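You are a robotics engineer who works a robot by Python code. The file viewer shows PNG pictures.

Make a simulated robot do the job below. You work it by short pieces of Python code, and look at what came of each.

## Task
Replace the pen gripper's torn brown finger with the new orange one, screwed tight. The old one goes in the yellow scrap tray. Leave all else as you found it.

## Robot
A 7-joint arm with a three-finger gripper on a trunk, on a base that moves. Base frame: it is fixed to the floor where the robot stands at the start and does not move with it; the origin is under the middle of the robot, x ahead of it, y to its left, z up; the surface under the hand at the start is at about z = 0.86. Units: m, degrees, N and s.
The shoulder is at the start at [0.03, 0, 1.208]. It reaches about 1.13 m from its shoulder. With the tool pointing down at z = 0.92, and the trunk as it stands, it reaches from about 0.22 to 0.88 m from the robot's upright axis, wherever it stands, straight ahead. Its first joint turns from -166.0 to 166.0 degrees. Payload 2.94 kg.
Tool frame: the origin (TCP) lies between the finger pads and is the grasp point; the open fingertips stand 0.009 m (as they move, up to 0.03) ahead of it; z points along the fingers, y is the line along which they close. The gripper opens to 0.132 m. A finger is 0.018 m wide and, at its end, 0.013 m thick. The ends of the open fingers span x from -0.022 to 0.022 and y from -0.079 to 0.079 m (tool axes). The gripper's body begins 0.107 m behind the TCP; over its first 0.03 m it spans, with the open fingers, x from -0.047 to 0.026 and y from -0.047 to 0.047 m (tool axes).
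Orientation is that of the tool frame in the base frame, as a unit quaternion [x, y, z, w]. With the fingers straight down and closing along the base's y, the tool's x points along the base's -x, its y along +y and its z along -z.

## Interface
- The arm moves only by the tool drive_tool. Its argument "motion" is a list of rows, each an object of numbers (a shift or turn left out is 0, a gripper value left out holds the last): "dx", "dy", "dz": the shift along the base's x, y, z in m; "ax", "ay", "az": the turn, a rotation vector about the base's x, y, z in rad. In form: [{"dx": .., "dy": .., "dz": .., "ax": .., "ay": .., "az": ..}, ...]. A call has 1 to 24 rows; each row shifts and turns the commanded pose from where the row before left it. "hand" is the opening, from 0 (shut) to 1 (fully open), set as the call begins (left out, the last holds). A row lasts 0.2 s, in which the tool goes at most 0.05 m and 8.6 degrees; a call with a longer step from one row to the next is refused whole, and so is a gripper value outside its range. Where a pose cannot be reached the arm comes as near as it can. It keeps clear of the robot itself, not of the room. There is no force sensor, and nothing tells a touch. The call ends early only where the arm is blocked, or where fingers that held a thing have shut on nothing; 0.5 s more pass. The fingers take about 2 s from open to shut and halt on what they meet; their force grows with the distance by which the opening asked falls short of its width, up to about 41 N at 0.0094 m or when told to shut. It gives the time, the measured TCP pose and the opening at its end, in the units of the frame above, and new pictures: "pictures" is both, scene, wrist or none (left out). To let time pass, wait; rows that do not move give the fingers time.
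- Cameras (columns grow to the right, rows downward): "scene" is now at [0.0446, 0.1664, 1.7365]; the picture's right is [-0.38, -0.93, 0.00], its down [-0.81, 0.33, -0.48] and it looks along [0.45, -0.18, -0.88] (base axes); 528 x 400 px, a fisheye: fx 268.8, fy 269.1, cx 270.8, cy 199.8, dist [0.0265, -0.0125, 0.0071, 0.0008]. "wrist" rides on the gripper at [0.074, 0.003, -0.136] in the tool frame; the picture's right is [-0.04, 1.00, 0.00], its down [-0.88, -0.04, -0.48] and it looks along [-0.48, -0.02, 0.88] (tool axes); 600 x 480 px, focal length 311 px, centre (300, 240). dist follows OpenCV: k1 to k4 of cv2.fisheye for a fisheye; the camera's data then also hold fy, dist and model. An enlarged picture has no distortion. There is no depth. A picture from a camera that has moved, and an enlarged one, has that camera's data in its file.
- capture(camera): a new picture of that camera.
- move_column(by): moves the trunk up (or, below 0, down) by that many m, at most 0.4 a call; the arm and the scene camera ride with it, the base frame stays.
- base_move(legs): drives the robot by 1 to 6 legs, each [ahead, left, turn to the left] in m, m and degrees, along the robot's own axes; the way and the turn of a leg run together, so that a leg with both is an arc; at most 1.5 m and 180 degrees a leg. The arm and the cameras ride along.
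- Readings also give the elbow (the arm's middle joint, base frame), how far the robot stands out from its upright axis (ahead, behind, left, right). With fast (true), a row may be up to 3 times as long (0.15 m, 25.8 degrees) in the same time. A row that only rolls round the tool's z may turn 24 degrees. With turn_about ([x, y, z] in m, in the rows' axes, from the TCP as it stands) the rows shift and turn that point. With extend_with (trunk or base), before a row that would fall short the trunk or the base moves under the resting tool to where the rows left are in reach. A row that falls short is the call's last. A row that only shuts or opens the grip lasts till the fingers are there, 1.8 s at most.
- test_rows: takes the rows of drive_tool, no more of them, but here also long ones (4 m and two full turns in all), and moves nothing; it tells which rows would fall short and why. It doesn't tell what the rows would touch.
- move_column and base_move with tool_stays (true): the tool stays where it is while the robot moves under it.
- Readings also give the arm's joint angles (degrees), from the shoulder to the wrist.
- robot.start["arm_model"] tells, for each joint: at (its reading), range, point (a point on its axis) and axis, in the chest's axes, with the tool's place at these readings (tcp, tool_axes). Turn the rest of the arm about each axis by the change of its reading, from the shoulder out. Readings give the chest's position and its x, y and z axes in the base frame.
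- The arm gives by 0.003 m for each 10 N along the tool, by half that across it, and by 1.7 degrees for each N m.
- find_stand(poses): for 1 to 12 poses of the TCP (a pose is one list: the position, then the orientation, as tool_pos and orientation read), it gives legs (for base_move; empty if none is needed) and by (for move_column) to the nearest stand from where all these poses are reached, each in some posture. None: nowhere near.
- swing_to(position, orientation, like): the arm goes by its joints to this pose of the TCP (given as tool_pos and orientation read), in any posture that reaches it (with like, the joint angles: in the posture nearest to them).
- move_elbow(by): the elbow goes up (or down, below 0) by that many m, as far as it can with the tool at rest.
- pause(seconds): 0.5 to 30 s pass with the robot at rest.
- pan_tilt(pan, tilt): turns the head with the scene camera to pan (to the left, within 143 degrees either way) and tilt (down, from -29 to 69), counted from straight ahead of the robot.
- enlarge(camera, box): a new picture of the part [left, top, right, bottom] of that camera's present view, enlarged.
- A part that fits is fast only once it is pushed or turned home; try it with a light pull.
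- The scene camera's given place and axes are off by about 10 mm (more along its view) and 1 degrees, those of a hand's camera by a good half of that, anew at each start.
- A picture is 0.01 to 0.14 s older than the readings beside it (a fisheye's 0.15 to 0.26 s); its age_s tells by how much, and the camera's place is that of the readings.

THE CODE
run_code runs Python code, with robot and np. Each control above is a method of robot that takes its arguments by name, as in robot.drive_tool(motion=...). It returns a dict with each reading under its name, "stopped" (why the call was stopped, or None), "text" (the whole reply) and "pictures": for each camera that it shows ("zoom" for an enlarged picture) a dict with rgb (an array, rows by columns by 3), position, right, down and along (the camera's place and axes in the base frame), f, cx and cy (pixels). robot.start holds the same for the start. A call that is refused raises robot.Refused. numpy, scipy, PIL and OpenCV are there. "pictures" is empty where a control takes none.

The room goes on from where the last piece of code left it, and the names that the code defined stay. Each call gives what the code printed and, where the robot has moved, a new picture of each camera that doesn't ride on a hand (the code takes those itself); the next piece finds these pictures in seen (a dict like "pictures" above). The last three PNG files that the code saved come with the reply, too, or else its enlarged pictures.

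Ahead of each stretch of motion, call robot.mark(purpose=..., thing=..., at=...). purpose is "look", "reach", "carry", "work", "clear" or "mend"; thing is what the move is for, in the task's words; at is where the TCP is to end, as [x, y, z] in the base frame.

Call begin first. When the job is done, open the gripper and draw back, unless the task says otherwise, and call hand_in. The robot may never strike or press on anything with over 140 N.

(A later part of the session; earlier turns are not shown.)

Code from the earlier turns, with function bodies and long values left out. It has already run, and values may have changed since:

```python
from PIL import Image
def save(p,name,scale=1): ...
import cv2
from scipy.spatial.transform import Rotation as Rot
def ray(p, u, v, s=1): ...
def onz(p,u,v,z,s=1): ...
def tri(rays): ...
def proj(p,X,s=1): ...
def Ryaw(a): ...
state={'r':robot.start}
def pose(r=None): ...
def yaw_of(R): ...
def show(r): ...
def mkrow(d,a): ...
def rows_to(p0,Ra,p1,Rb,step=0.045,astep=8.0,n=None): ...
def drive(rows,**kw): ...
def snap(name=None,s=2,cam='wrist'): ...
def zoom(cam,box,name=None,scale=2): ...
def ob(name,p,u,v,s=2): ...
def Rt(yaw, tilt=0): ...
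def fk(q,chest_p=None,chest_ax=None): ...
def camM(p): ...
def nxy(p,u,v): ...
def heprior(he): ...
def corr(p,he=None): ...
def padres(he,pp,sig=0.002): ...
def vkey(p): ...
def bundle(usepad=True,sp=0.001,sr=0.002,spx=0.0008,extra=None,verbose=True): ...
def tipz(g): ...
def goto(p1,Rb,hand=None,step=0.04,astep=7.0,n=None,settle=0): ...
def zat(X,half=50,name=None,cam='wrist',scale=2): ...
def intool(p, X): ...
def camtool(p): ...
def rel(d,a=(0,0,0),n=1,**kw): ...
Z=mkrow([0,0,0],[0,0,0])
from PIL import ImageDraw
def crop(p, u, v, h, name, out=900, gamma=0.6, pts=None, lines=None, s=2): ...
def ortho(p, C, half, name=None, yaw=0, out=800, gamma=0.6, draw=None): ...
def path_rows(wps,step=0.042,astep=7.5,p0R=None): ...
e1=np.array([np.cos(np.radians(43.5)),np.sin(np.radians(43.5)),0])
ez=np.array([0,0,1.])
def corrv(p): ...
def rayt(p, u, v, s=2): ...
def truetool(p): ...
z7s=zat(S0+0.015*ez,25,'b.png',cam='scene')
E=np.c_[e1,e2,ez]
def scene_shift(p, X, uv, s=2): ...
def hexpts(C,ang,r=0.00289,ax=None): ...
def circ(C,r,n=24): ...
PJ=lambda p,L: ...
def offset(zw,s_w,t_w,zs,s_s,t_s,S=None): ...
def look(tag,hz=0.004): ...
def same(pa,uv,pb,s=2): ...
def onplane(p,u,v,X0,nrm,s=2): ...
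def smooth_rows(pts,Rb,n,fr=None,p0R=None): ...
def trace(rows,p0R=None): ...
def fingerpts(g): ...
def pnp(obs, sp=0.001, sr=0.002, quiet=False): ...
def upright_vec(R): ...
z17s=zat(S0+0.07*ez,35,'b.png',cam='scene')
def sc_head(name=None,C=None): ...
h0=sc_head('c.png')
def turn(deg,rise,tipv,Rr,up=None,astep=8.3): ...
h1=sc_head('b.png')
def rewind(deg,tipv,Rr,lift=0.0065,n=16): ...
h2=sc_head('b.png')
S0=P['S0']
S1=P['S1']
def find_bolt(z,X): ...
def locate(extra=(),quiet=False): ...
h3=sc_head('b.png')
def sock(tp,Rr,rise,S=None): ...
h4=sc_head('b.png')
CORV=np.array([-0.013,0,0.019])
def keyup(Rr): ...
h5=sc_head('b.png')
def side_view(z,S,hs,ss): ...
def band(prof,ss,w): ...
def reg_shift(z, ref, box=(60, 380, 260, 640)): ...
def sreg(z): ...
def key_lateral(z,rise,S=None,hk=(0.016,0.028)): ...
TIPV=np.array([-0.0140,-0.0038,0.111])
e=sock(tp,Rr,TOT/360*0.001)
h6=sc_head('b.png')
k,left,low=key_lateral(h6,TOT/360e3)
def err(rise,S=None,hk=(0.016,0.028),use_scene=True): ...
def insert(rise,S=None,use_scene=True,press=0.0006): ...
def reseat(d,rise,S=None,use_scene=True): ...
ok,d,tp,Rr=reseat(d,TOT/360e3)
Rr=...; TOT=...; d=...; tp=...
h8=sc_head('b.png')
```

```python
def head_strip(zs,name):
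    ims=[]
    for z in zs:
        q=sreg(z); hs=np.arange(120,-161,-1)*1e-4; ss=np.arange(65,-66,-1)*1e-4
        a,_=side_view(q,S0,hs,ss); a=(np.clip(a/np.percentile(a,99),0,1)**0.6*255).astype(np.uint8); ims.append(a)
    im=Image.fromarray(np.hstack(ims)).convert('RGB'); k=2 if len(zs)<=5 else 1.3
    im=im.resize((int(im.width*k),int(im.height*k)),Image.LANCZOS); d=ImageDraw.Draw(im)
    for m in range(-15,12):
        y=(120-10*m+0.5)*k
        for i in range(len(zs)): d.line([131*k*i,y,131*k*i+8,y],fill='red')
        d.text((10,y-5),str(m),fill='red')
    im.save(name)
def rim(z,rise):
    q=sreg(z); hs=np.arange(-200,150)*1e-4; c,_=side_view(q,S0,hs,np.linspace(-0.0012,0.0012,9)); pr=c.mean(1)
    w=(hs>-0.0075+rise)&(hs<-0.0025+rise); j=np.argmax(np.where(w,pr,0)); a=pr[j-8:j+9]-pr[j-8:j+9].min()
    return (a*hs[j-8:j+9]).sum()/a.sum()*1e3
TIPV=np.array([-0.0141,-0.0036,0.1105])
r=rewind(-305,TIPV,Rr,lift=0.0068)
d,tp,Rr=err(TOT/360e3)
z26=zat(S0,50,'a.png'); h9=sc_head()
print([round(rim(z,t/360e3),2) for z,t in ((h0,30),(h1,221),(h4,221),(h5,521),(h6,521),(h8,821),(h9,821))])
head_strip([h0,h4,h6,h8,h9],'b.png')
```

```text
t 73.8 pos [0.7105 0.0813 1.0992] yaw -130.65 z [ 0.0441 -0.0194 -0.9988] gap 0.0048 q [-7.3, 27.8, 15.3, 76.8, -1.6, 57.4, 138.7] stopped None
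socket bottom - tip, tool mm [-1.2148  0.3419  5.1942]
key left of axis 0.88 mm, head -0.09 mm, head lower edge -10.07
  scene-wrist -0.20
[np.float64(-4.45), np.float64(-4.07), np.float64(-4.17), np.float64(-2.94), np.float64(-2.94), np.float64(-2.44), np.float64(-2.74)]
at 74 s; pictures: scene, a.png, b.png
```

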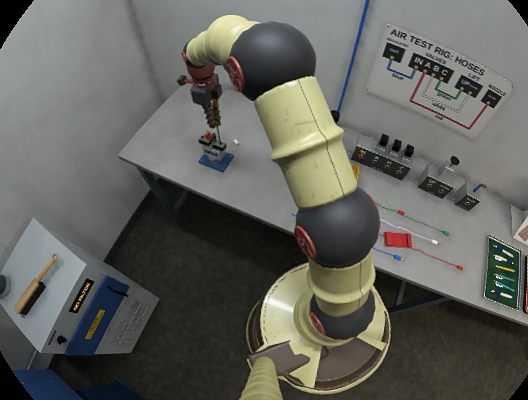

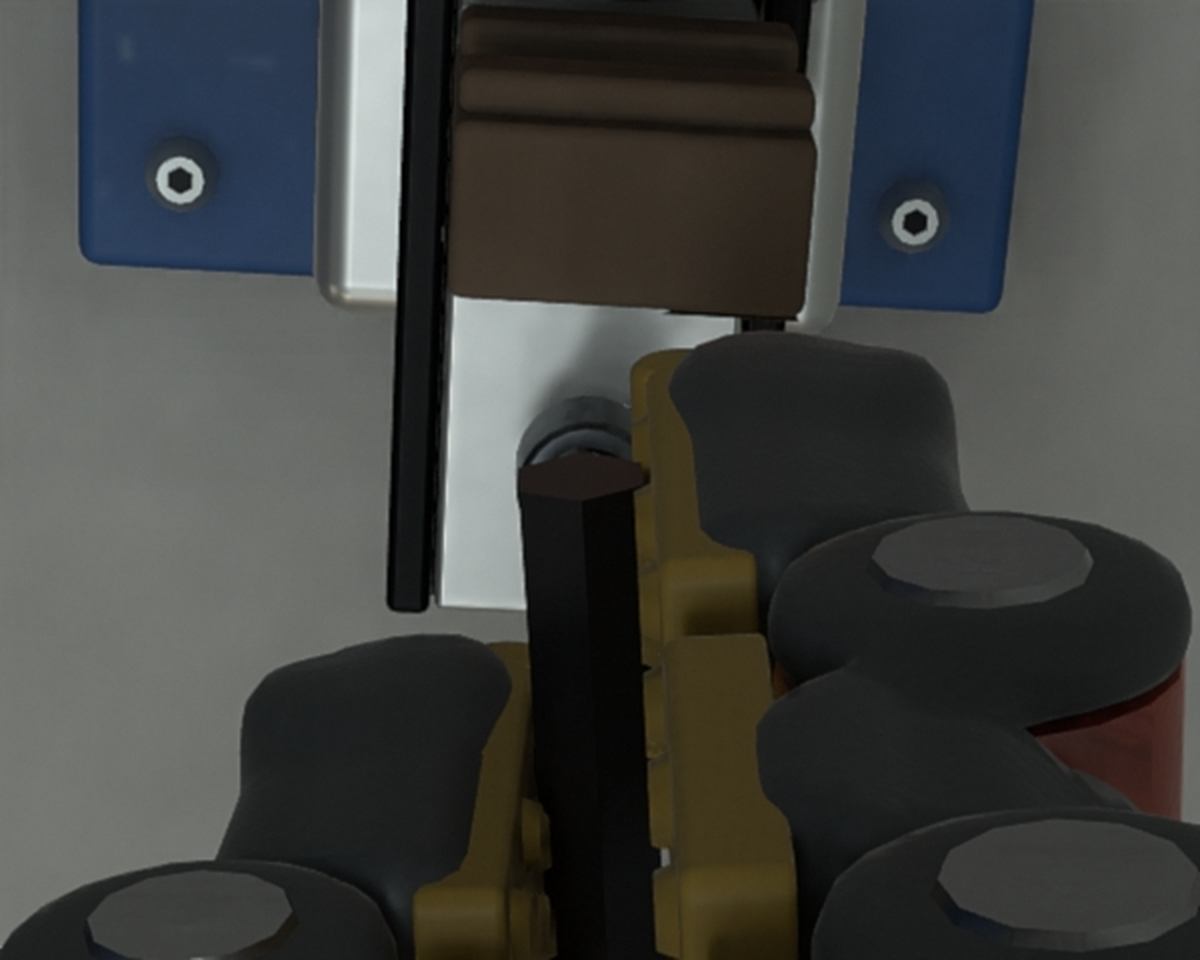

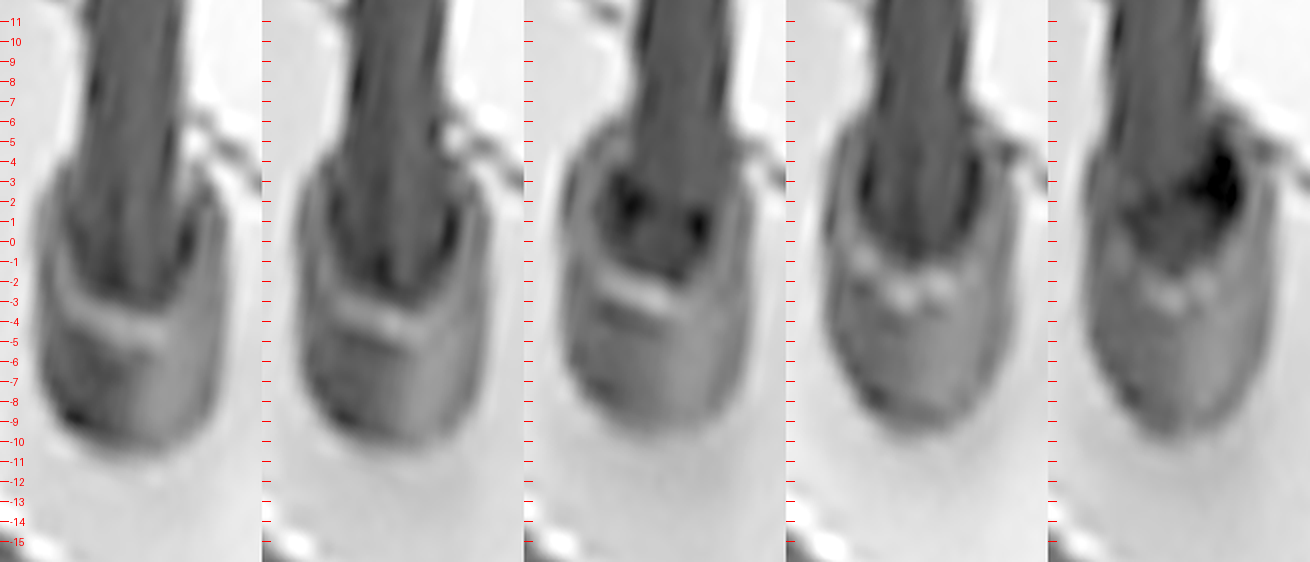

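```python
def insert(rise,S=None,use_scene=True,press=0.0004,d=None):
    if d is None: d,tp,Rr=err(rise,S,use_scene=use_scene)
    g=1.0
    if np.hypot(*d[:2])>0.0005:
        drive([mkrow(np.r_[d[:2],min(0,d[2]+0.0046)]/2,[0,0,0])]*2)
        d,tp,Rr=err(rise,S,use_scene=use_scene); g=0.45
    dz=d[2]-press
    drive([mkrow([g*d[0],g*d[1],0],[0,0,0]),mkrow([0,0,dz*0.2],[0,0,0]),mkrow([0,0,dz*0.3],[0,0,0]),mkrow([0,0,dz*0.5],[0,0,0])])
    d,tp,Rr=err(rise,S,use_scene=use_scene)
    return d[2]>-0.0012,d,tp,Rr
ok,d,tp,Rr=insert(TOT/360e3,d=d); print(ok)
if ok:
    r=turn(305,0.00085,TIPV,Rr,up=keyup(Rr)); TOT+=300
    d,tp,Rr=err(TOT/360e3); keyup(Rr)
z27=zat(S0,50,'a.png'); h10=sc_head()
print(rim(h10,TOT/360e3)); head_strip([h0,h4,h6,h8,h10],'b.png')
```

```text
t 74.3 pos [0.7096 0.0786 1.0966] yaw -130.44 z [ 0.0441 -0.0193 -0.9988] gap 0.0048 q [-7.1, 27.7, 15.4, 77.0, -1.6, 57.3, 138.4] stopped None
socket bottom - tip, tool mm [0.8436 0.1331 4.5858]
key left of axis 0.40 mm, head -0.11 mm, head lower edge -10.03
  scene-wrist -1.58
t 75.3 pos [0.7108 0.0798 1.0922] yaw -130.80 z [ 0.0396 -0.0193 -0.999 ] gap 0.0048 q [-7.0, 28.2, 15.5, 76.7, -1.5, 57.2, 138.6] stopped None
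socket bottom - tip, tool mm [ 0.2163 -0.01   -0.0174]
key left of axis -0.67 mm, head -0.10 mm, head lower edge -9.98
  scene-wrist -0.12
True
key lean deg [-0.0111  0.1874  0.    ]
t 80.5 pos [0.6962 0.0573 1.0932] yaw 58.74 z [-0.0399  0.0097 -0.9992] gap 0.0048 q [-4.6, 28.2, 16.4, 75.2, 0.8, 62.1, -54.5] stopped None
t 83.7 pos [0.7171 0.0683 1.0934] yaw 174.27 z [ 0.0017 -0.0462 -0.9989] gap 0.0048 q [-6.6, 30.8, 13.7, 74.5, -2.9, 60.8, -166.2] stopped None
socket bottom - tip, tool mm [-0.2042 -0.8012  0.0839]
key left of axis -0.47 mm, head -0.10 mm, head lower edge -10.07
  scene-wrist -0.93
key lean deg [ 0.1148 -0.1664  0.    ]
-1.7557765148840723
at 84 s; pictures: scene, a.png, b.png
```

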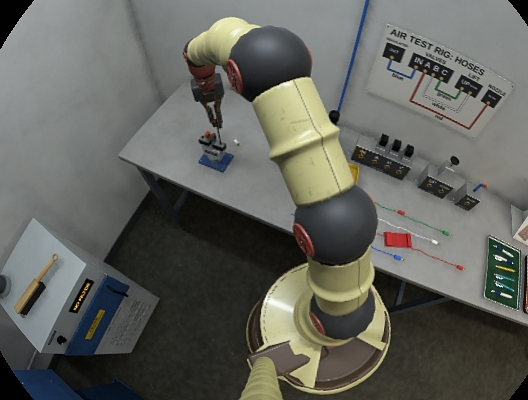

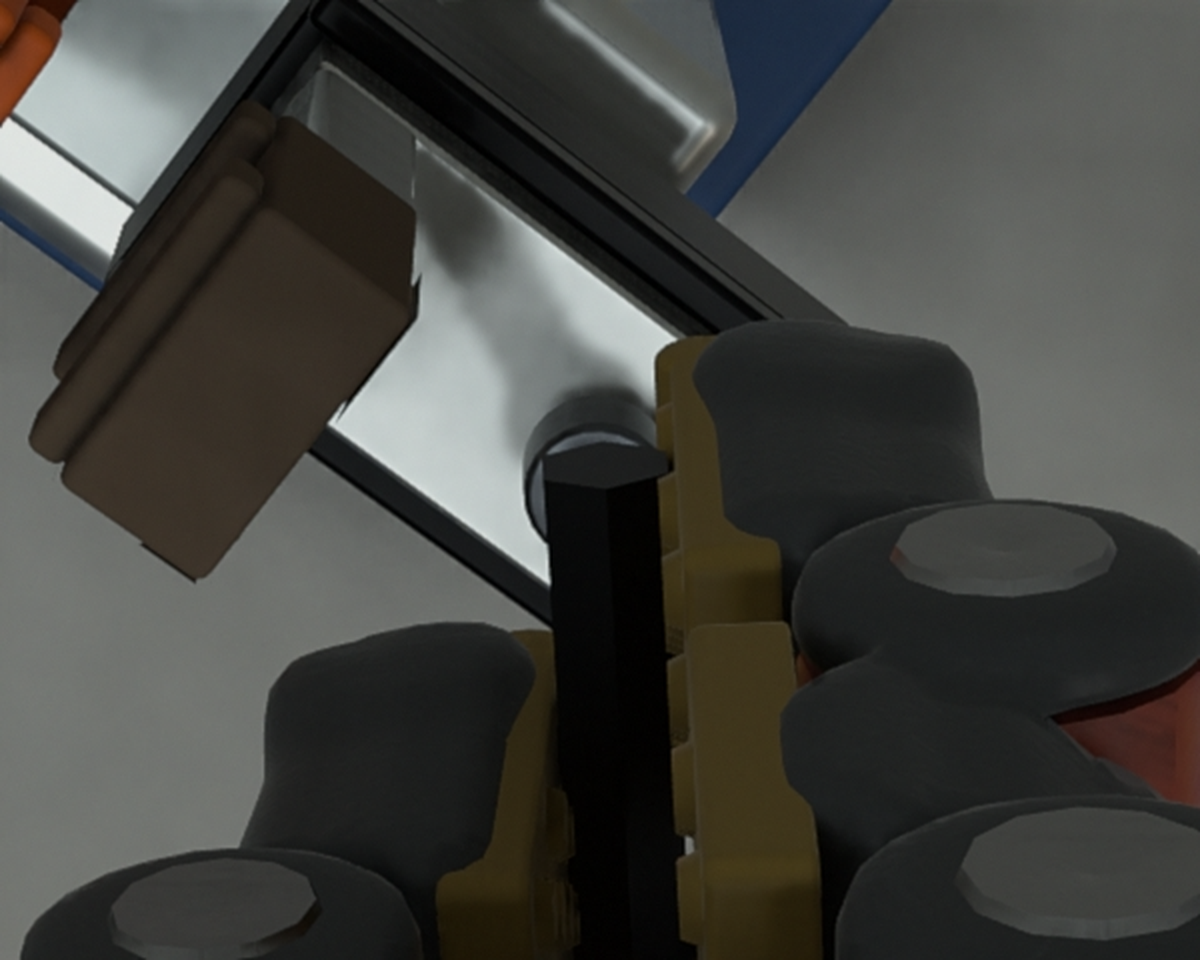

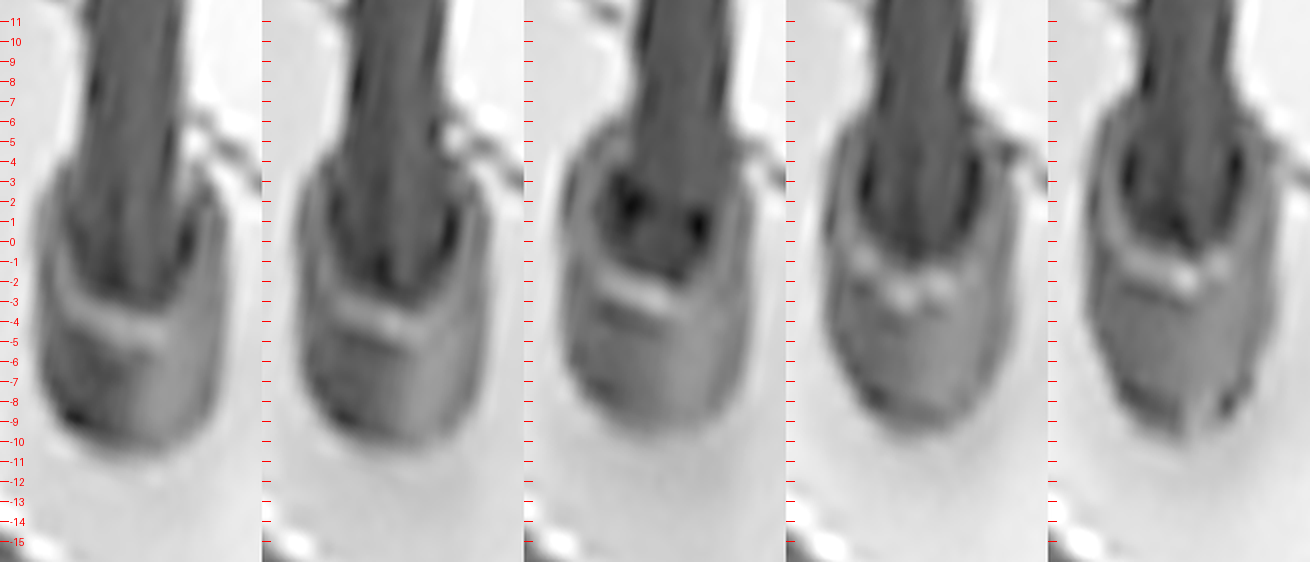

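```python
def rewind(deg,tipv,Rr,lift=0.0065,n=16,shift=np.zeros(3)):
    rows=[mkrow([0,0,lift/2],[0,0,np.radians(np.sign(deg)*2)])]*2+[Z]
    rest=deg-np.sign(deg)*4
    w=np.ones(n); w[0]=w[-1]=0.5; w=w/w.sum()
    rows+=[mkrow(shift*x,[0,0,np.radians(rest*x)]) for x in w]+[Z]
    return drive(rows,turn_about=Rr.apply(tipv).tolist(),fast=True)
def insert(rise,S=None,use_scene=True,press=0.0004,d=None):
    if d is None: d,tp,Rr=err(rise,S,use_scene=use_scene)
    g=0.8
    if np.hypot(*d[:2])>0.0007:
        drive([mkrow(np.r_[d[:2],min(0,d[2]+0.0046)]/2,[0,0,0])]*2+[Z])
        d,tp,Rr=err(rise,S,use_scene=use_scene); g=0.55
    dz=d[2]-press
    drive([mkrow([g*d[0],g*d[1],0],[0,0,0]),mkrow([0,0,dz*0.15],[0,0,0]),mkrow([0,0,dz*0.3],[0,0,0]),mkrow([0,0,dz*0.55],[0,0,0])])
    d,tp,Rr=err(rise,S,use_scene=use_scene)
    return d[2]>-0.0012,d,tp,Rr
TIPV=np.array([-0.0141,-0.0038,0.1105])
r=rewind(-305,TIPV,Rr,lift=0.0065)
d,tp,Rr=err(TOT/360e3)
z28=zat(S0,50,'a.png'); h11=sc_head()
print(rim(h11,TOT/360e3)); head_strip([h4,h6,h8,h10,h11],'b.png')
```

```text
t 87.9 pos [0.7108 0.0803 1.0981] yaw -130.66 z [ 0.035  -0.0235 -0.9991] gap 0.0048 q [-7.3, 27.5, 16.2, 75.8, -1.8, 58.2, 138.9] stopped None
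socket bottom - tip, tool mm [0.1502 0.4809 5.9317]
key left of axis -0.12 mm, head -0.11 mm, head lower edge -9.99
  scene-wrist -0.25
-1.9591540582437572
at 88 s; pictures: scene, a.png, b.png
```

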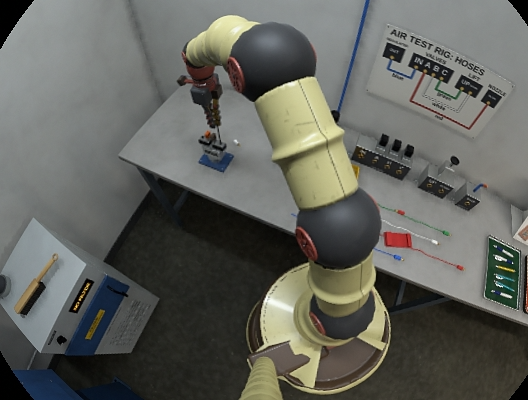

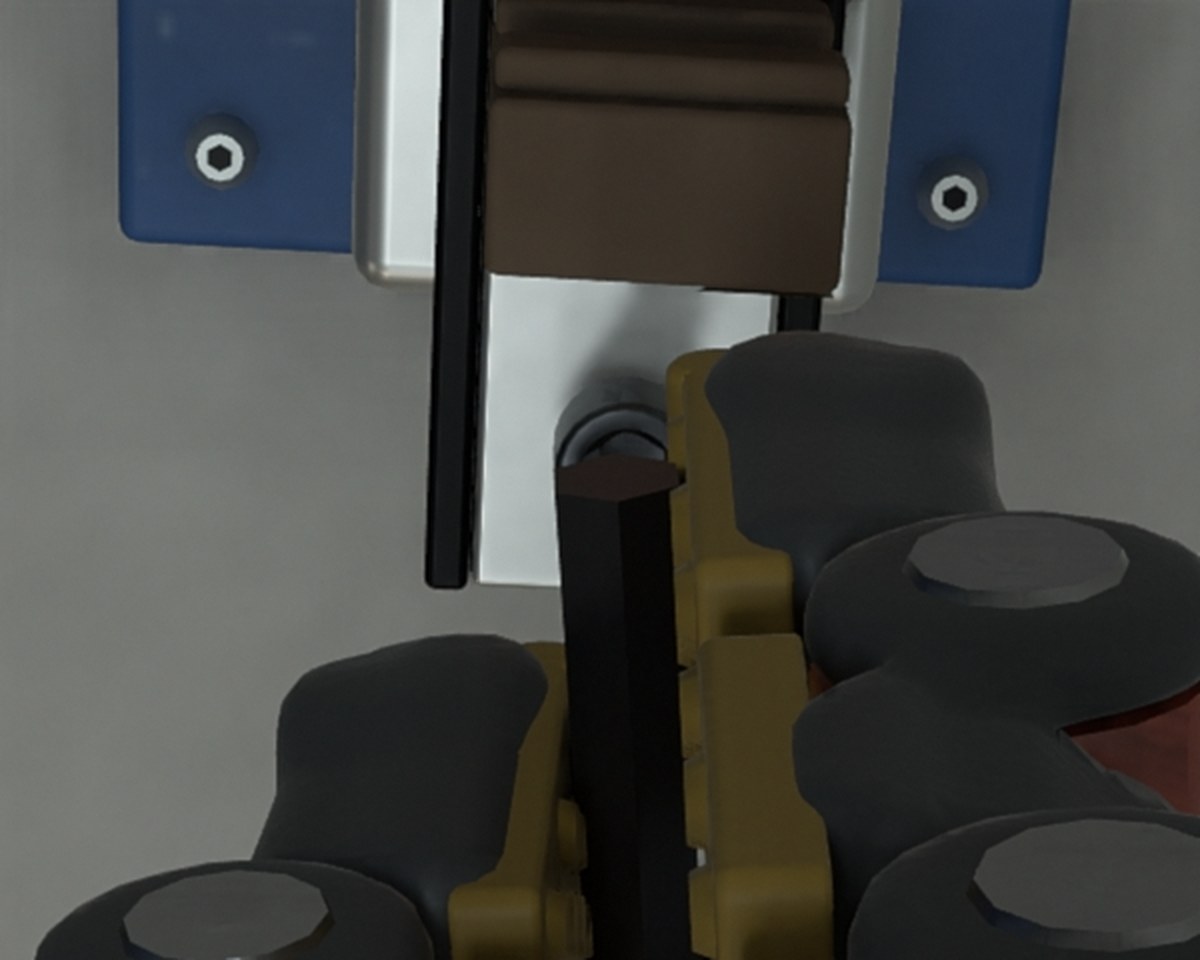

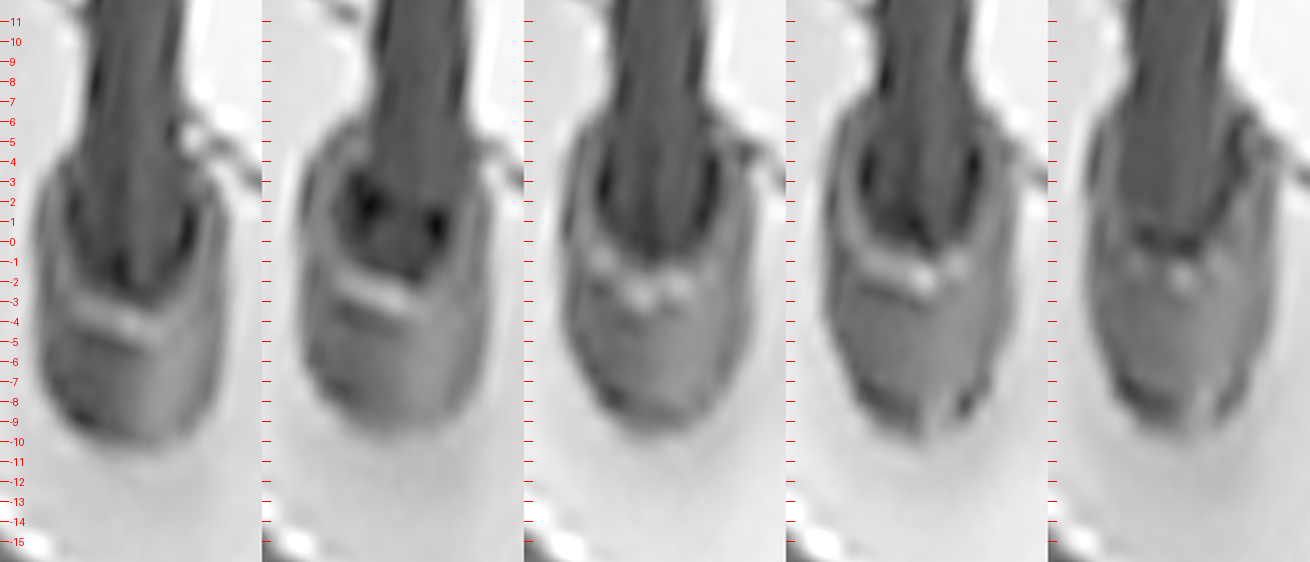

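```python
ok,d,tp,Rr=insert(TOT/360e3,d=d); print(ok)
if ok:
    r=turn(305,0.00075,TIPV,Rr,up=keyup(Rr)); TOT+=300
    d,tp,Rr=err(TOT/360e3); keyup(Rr)
z29=zat(S0,50,'a.png'); h12=sc_head()
print(rim(h12,TOT/360e3)); head_strip([h4,h6,h8,h10,h12],'b.png')
```

```text
t 88.8 pos [0.7097 0.0808 1.0968] yaw -130.45 z [ 0.0369 -0.0226 -0.9991] gap 0.0048 q [-7.2, 27.5, 16.3, 75.8, -1.8, 58.0, 138.7] stopped None
socket bottom - tip, tool mm [0.2491 0.1858 4.107 ]
key left of axis -0.87 mm, head -0.11 mm, head lower edge -9.58
  scene-wrist 0.22
t 90.1 pos [0.7115 0.0784 1.0933] yaw -131.07 z [ 0.0333 -0.02   -0.9992] gap 0.0048 q [-7.1, 28.0, 16.3, 75.6, -1.6, 58.0, 138.9] stopped None
socket bottom - tip, tool mm [-0.3544 -0.6129  0.1495]
key left of axis -0.77 mm, head -0.12 mm, head lower edge -9.62
  scene-wrist 0.09
True
key lean deg [ 0.013  -0.2679  0.    ]
t 95.3 pos [0.696  0.0574 1.094 ] yaw 58.73 z [-0.0374  0.0134 -0.9992] gap 0.0048 q [-4.4, 28.4, 15.7, 75.7, 1.1, 61.9, -54.9] stopped None
t 98.4 pos [0.717  0.0681 1.0939] yaw 174.05 z [ 0.0058 -0.0424 -0.9991] gap 0.0048 q [-6.5, 29.8, 15.6, 73.3, -2.8, 60.9, -166.2] stopped None
socket bottom - tip, tool mm [-0.6561 -1.2638 -0.1392]
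key left of axis -0.72 mm, head -0.18 mm, head lower edge -9.61
  scene-wrist -1.22
key lean deg [0.1369 0.0759 0.    ]
-0.537669814979324
at 98 s; pictures: scene, a.png, b.png
```

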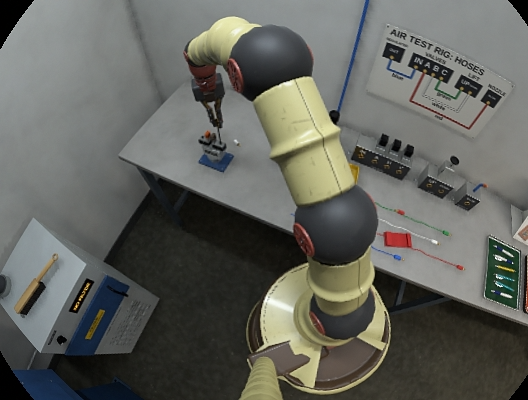

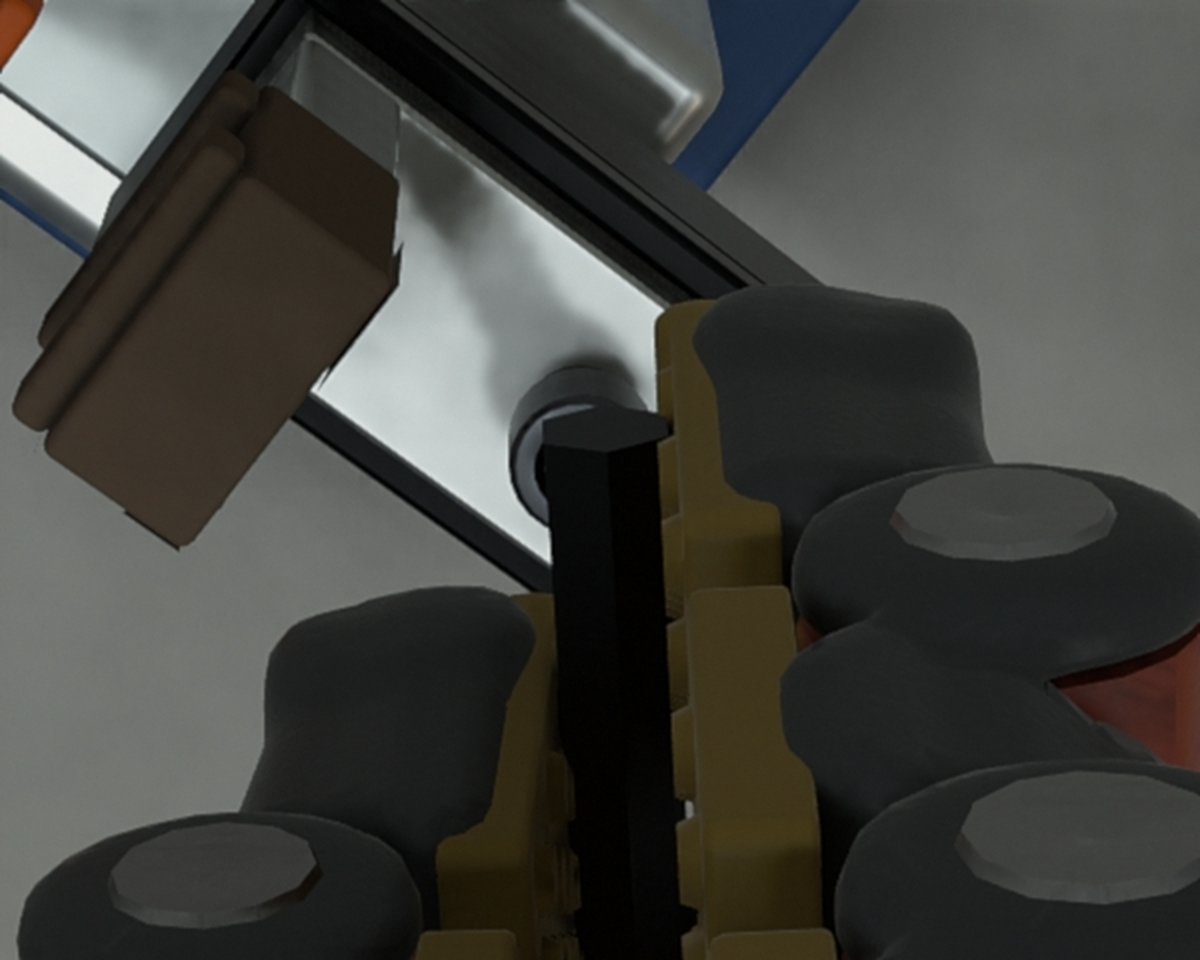

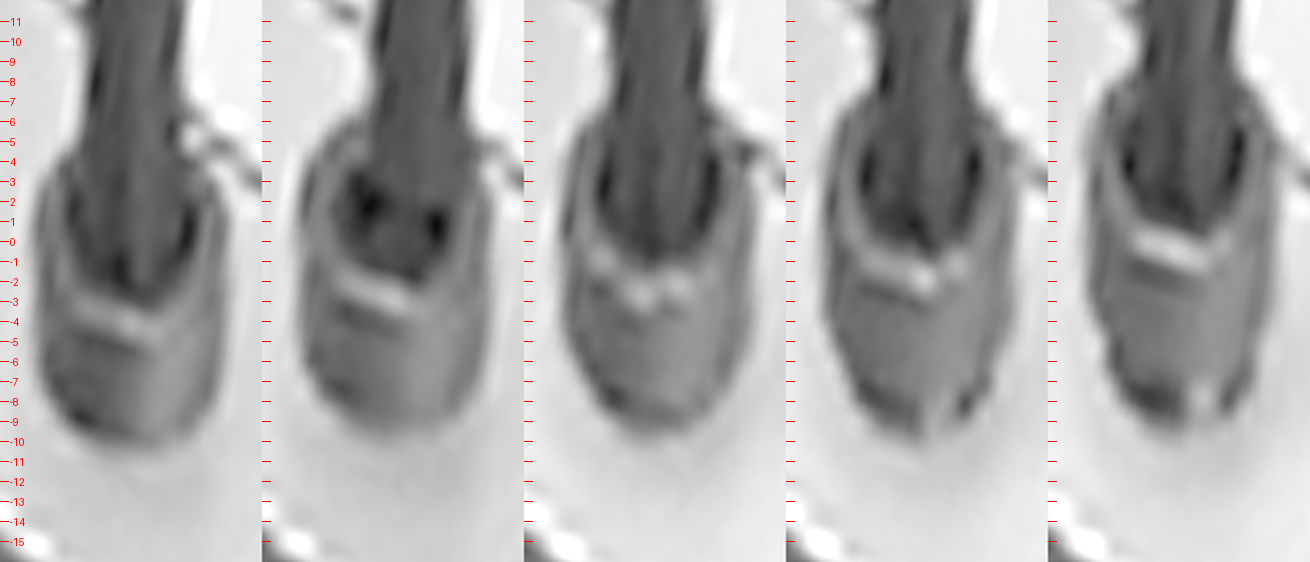

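```python
TIPV=np.array([-0.0144,-0.0047,0.1105])
r=rewind(-305,TIPV,Rr,lift=0.0065)
d,tp,Rr=err(TOT/360e3)
z30=zat(S0,50,'c.png'); h13=sc_head(); print(rim(h13,TOT/360e3))
ok,d,tp,Rr=insert(TOT/360e3,d=d); print(ok)
if ok:
    r=turn(305,0.00075,TIPV,Rr,up=keyup(Rr)); TOT+=300
    d,tp,Rr=err(TOT/360e3); keyup(Rr)
z31=zat(S0,50,'a.png'); h14=sc_head()
print(rim(h14,TOT/360e3)); head_strip([h8,h10,h12,h13,h14],'b.png')
```

```text
t 102.9 pos [0.7124 0.0798 1.0981] yaw -130.81 z [ 0.0351 -0.0191 -0.9992] gap 0.0048 q [-7.0, 27.9, 15.9, 75.6, -1.5, 58.3, 138.7] stopped None
socket bottom - tip, tool mm [0.0596 0.1963 4.7787]
key left of axis 0.29 mm, head -0.11 mm, head lower edge -9.60
  scene-wrist -0.77
-0.8500682830808548
t 103.5 pos [0.7125 0.0797 1.0977] yaw -130.81 z [ 0.0325 -0.0181 -0.9993] gap 0.0048 q [-7.0, 27.9, 15.9, 75.6, -1.5, 58.3, 138.6] stopped None
socket bottom - tip, tool mm [0.1976 0.0972 4.4281]
key left of axis -0.57 mm, head -0.12 mm, head lower edge -9.71
  scene-wrist -0.10
t 104.7 pos [0.7131 0.0785 1.0944] yaw -130.80 z [ 0.0388 -0.0174 -0.9991] gap 0.0048 q [-7.0, 28.1, 16.1, 75.6, -1.4, 57.8, 138.5] stopped None
socket bottom - tip, tool mm [-0.4285 -0.7888  0.1384]
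key left of axis -0.50 mm, head -0.08 mm, head lower edge -9.61
  scene-wrist -0.17
True
key lean deg [-0.3202 -0.5513 -0.    ]
t 109.8 pos [0.6964 0.0556 1.0948] yaw 58.59 z [-0.0564  0.0188 -0.9982] gap 0.0048 q [-4.3, 28.6, 16.8, 73.6, 1.5, 63.7, -55.0] stopped None
t 113.1 pos [0.7142 0.067  1.0946] yaw 173.61 z [ 0.0149 -0.0549 -0.9984] gap 0.0048 q [-6.8, 29.9, 14.2, 75.2, -3.6, 59.9, -165.0] stopped None
socket bottom - tip, tool mm [ 0.0465 -1.5413 -0.4662]
key left of axis -0.97 mm, head -0.19 mm, head lower edge -9.52
  scene-wrist -1.28
key lean deg [0.0469 0.4114 0.    ]
-0.7499448803689286
at 113 s; pictures: scene, c.png, a.png, b.png
```

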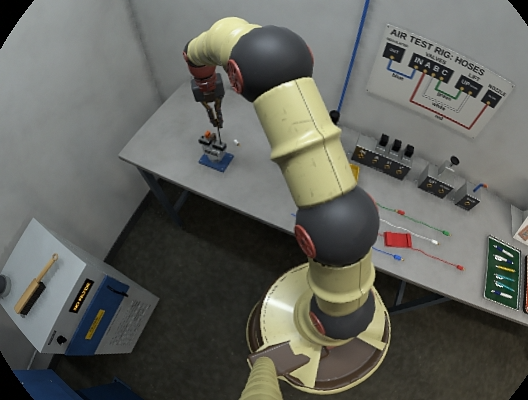

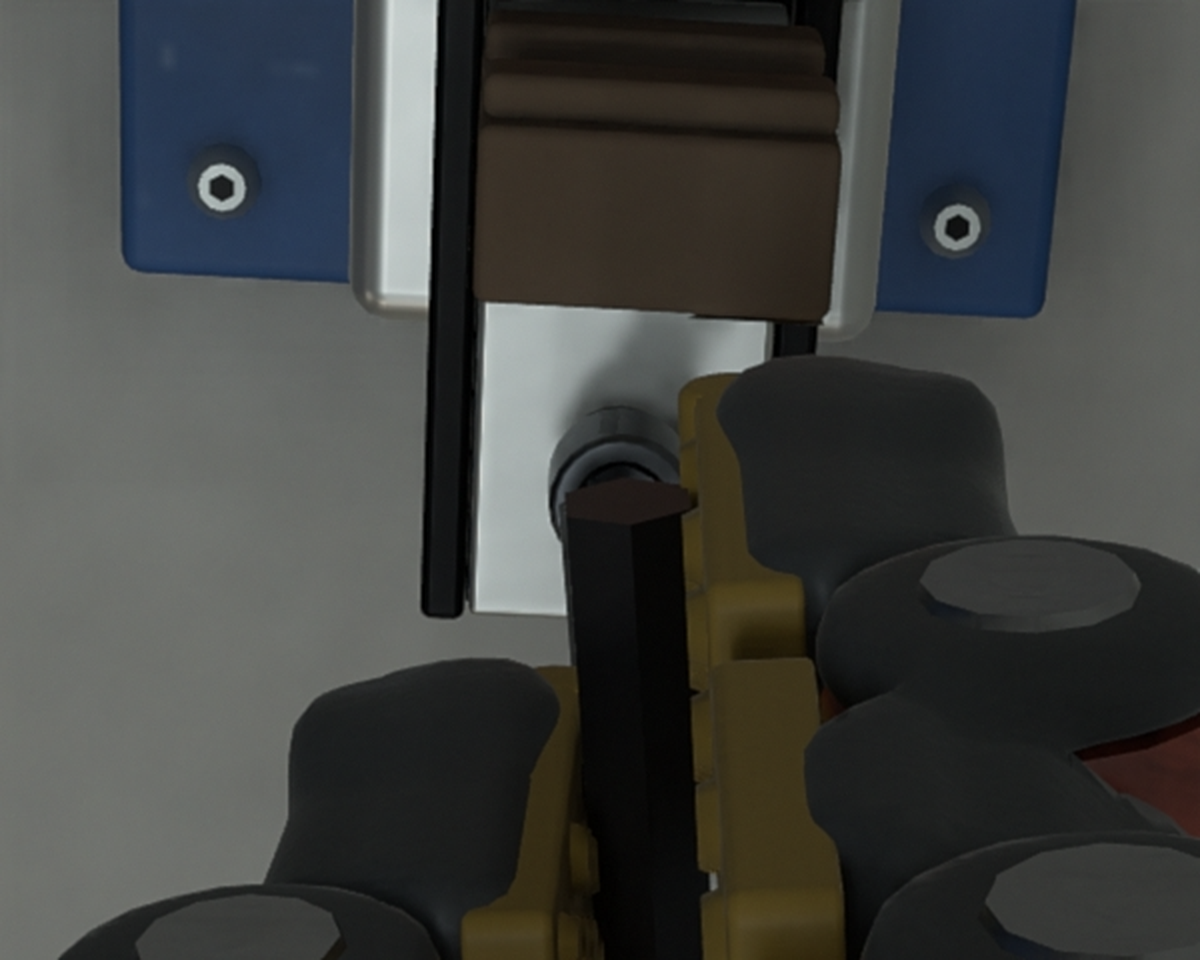

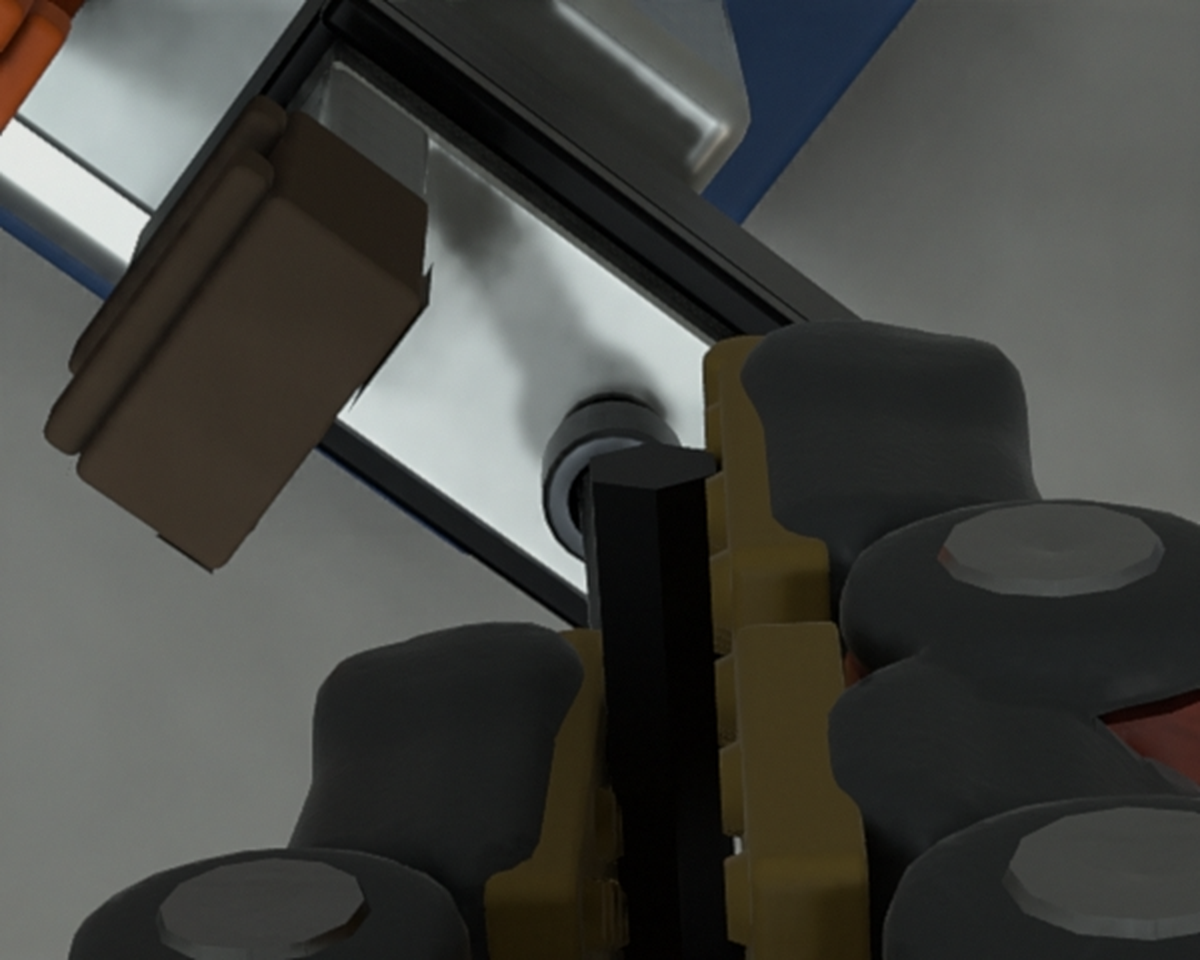

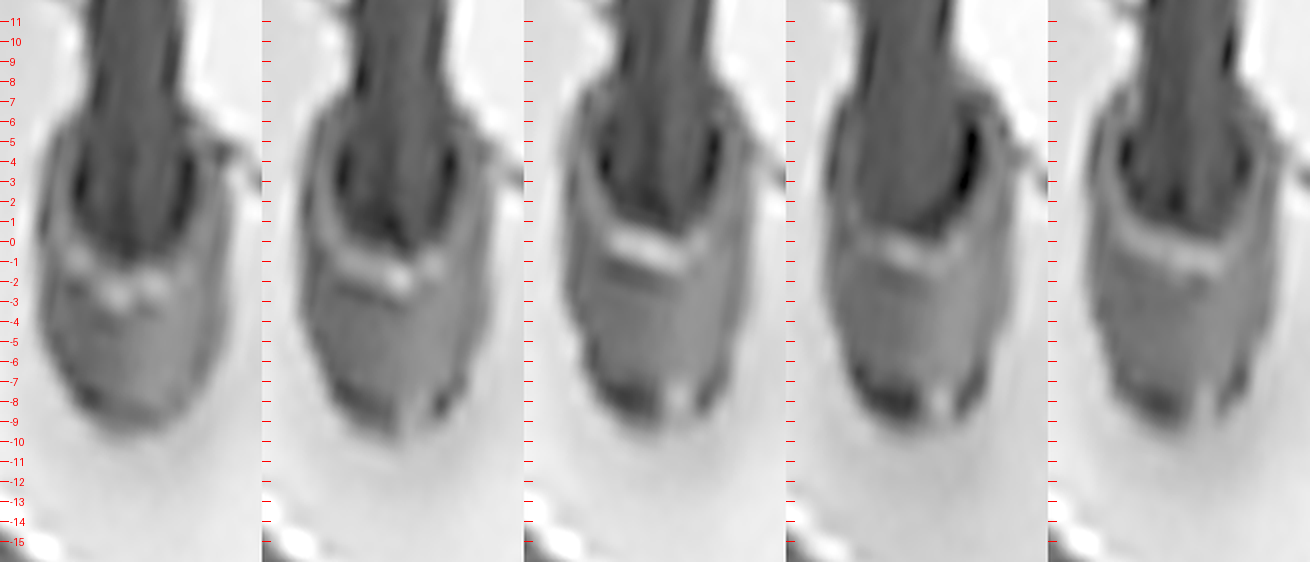

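```python
TIPV=np.array([-0.0144,-0.0058,0.1105])
def Rkey(yaw):
    # tool turn with the key's long leg plumb and the short arm at yaw+180
    k=TIPV-CORV; k=k/np.linalg.norm(k); return Ryaw(yaw)*Rot.from_rotvec(np.cross(k,[0,0,1.]))
ppark=S1-0.0036*ez-Rkey(133.3).apply(TIPV)
robot.mark(purpose='carry',thing='hex key: stand it in the other screw while the finger is changed',at=ppark.tolist())
r=drive([mkrow([0,0,0.003],[0,0,np.radians(-2)])]*2+[mkrow([0,0,0.003],[0,0,0])],turn_about=Rr.apply(TIPV).tolist())
d,tp,Rr=err(0.004)
z32=zat(S0,50,'a.png'); h15=sc_head()
print(rim(h15,0.004)); head_strip([h10,h12,h13,h14,h15],'b.png')
```

```text
t 113.9 pos [0.714  0.0682 1.1028] yaw 169.81 z [ 0.0033 -0.0525 -0.9986] gap 0.0048 q [-6.7, 30.2, 13.6, 74.3, -3.3, 61.8, -161.6] stopped None
socket bottom - tip, tool mm [ 0.5916 -0.0196  8.1277]
key left of axis 0.19 mm, head -0.10 mm, head lower edge -9.80
  scene-wrist -0.37
-0.881710051974378
at 114 s; pictures: scene, a.png, b.png
```

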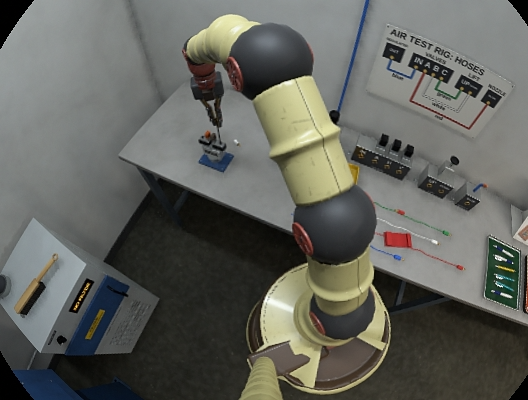

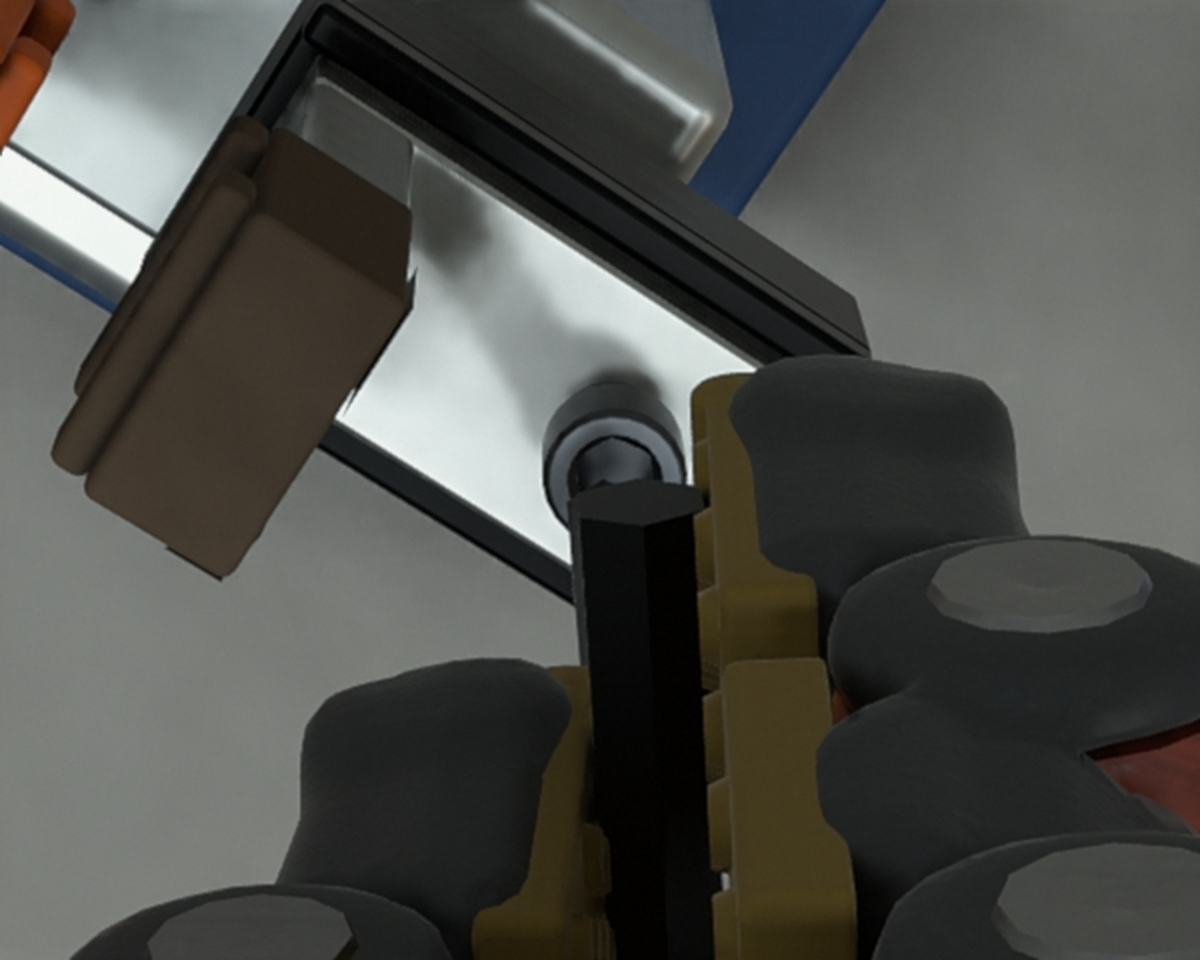

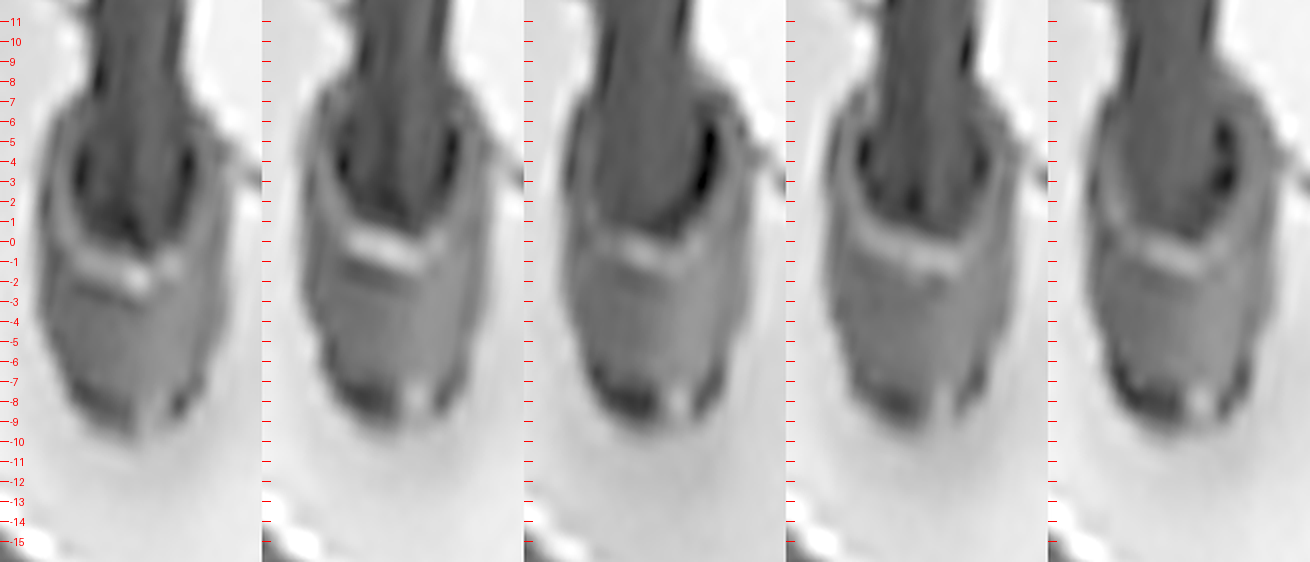

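```python
Rp=Rkey(133.3); tip0=tp+Rr.apply(TIPV)
a_=(Rp*Rr.inv()).as_rotvec()
top=1.027
pts=[np.r_[tip0[:2],1.016]+0.002*e1, np.r_[S0[:2],top+0.002]+0.022*e1, np.r_[S0[:2],top+0.002]+0.058*e1, np.r_[S1[:2],1.016]-0.001*e1, S1+0.004*ez]
rows=smooth_rows(pts,a_,10,fr=[0.15,0.4,0.7,0.95,1],p0R=(tip0,Rr))+[Z]
print([((p-S0)@E*1e3).round(0).tolist() for p,_ in trace(rows,(tip0,Rr))])
r=drive(rows,turn_about=Rr.apply(TIPV).tolist())
tp,Rr=locate(); e=sock(tp,Rr,0,S1); keyup(Rr)
z33=zat(S1,50,'a.png'); h16=sc_head(); crop(h16,172,440,60,'b.png'); z33b=zat(S0+0.01*e1,50,'c.png')
k,left,low=key_lateral(h16,0,S1); print('predicted left',-Rr.apply(e)@left*1e3, Rr.apply(e)*1e3)
```

```text
max step 0.018113140896080494 5.486650368269804
[[0.0, 1.0, 22.0], [2.0, 1.0, 33.0], [9.0, 0.0, 41.0], [22.0, -0.0, 46.0], [40.0, -0.0, 46.0], [58.0, 0.0, 46.0], [72.0, -0.0, 41.0], [79.0, -1.0, 33.0], [80.0, -1.0, 20.0], [80.0, -1.0, 3.0], [80.0, -1.0, 3.0]]
t 116.6 pos [0.7699 0.115  1.0975] yaw 133.37 z [-0.0324 -0.06   -0.9977] gap 0.0048 q [-9.9, 42.3, 9.1, 59.5, -3.2, 71.1, -122.4] stopped None
[('boltB', np.float32(608.9), np.float32(484.6)), ('boltD', np.float32(609.8), np.float32(486.5))]
pnp [ 0.7599 -0.0634 -0.263 ] [-0.003  -0.0148 -0.0208] res 0.9
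socket bottom - tip, tool mm [-0.7344 -0.7498  7.7314]
key lean deg [0.2901 0.2663 0.    ]
key left of axis -0.61 mm, head 0.59 mm, head lower edge -9.15
predicted left -0.5802643035126054 [-0.1988  0.5861 -7.7777]
at 117 s; pictures: scene, a.png, b.png, c.png
```

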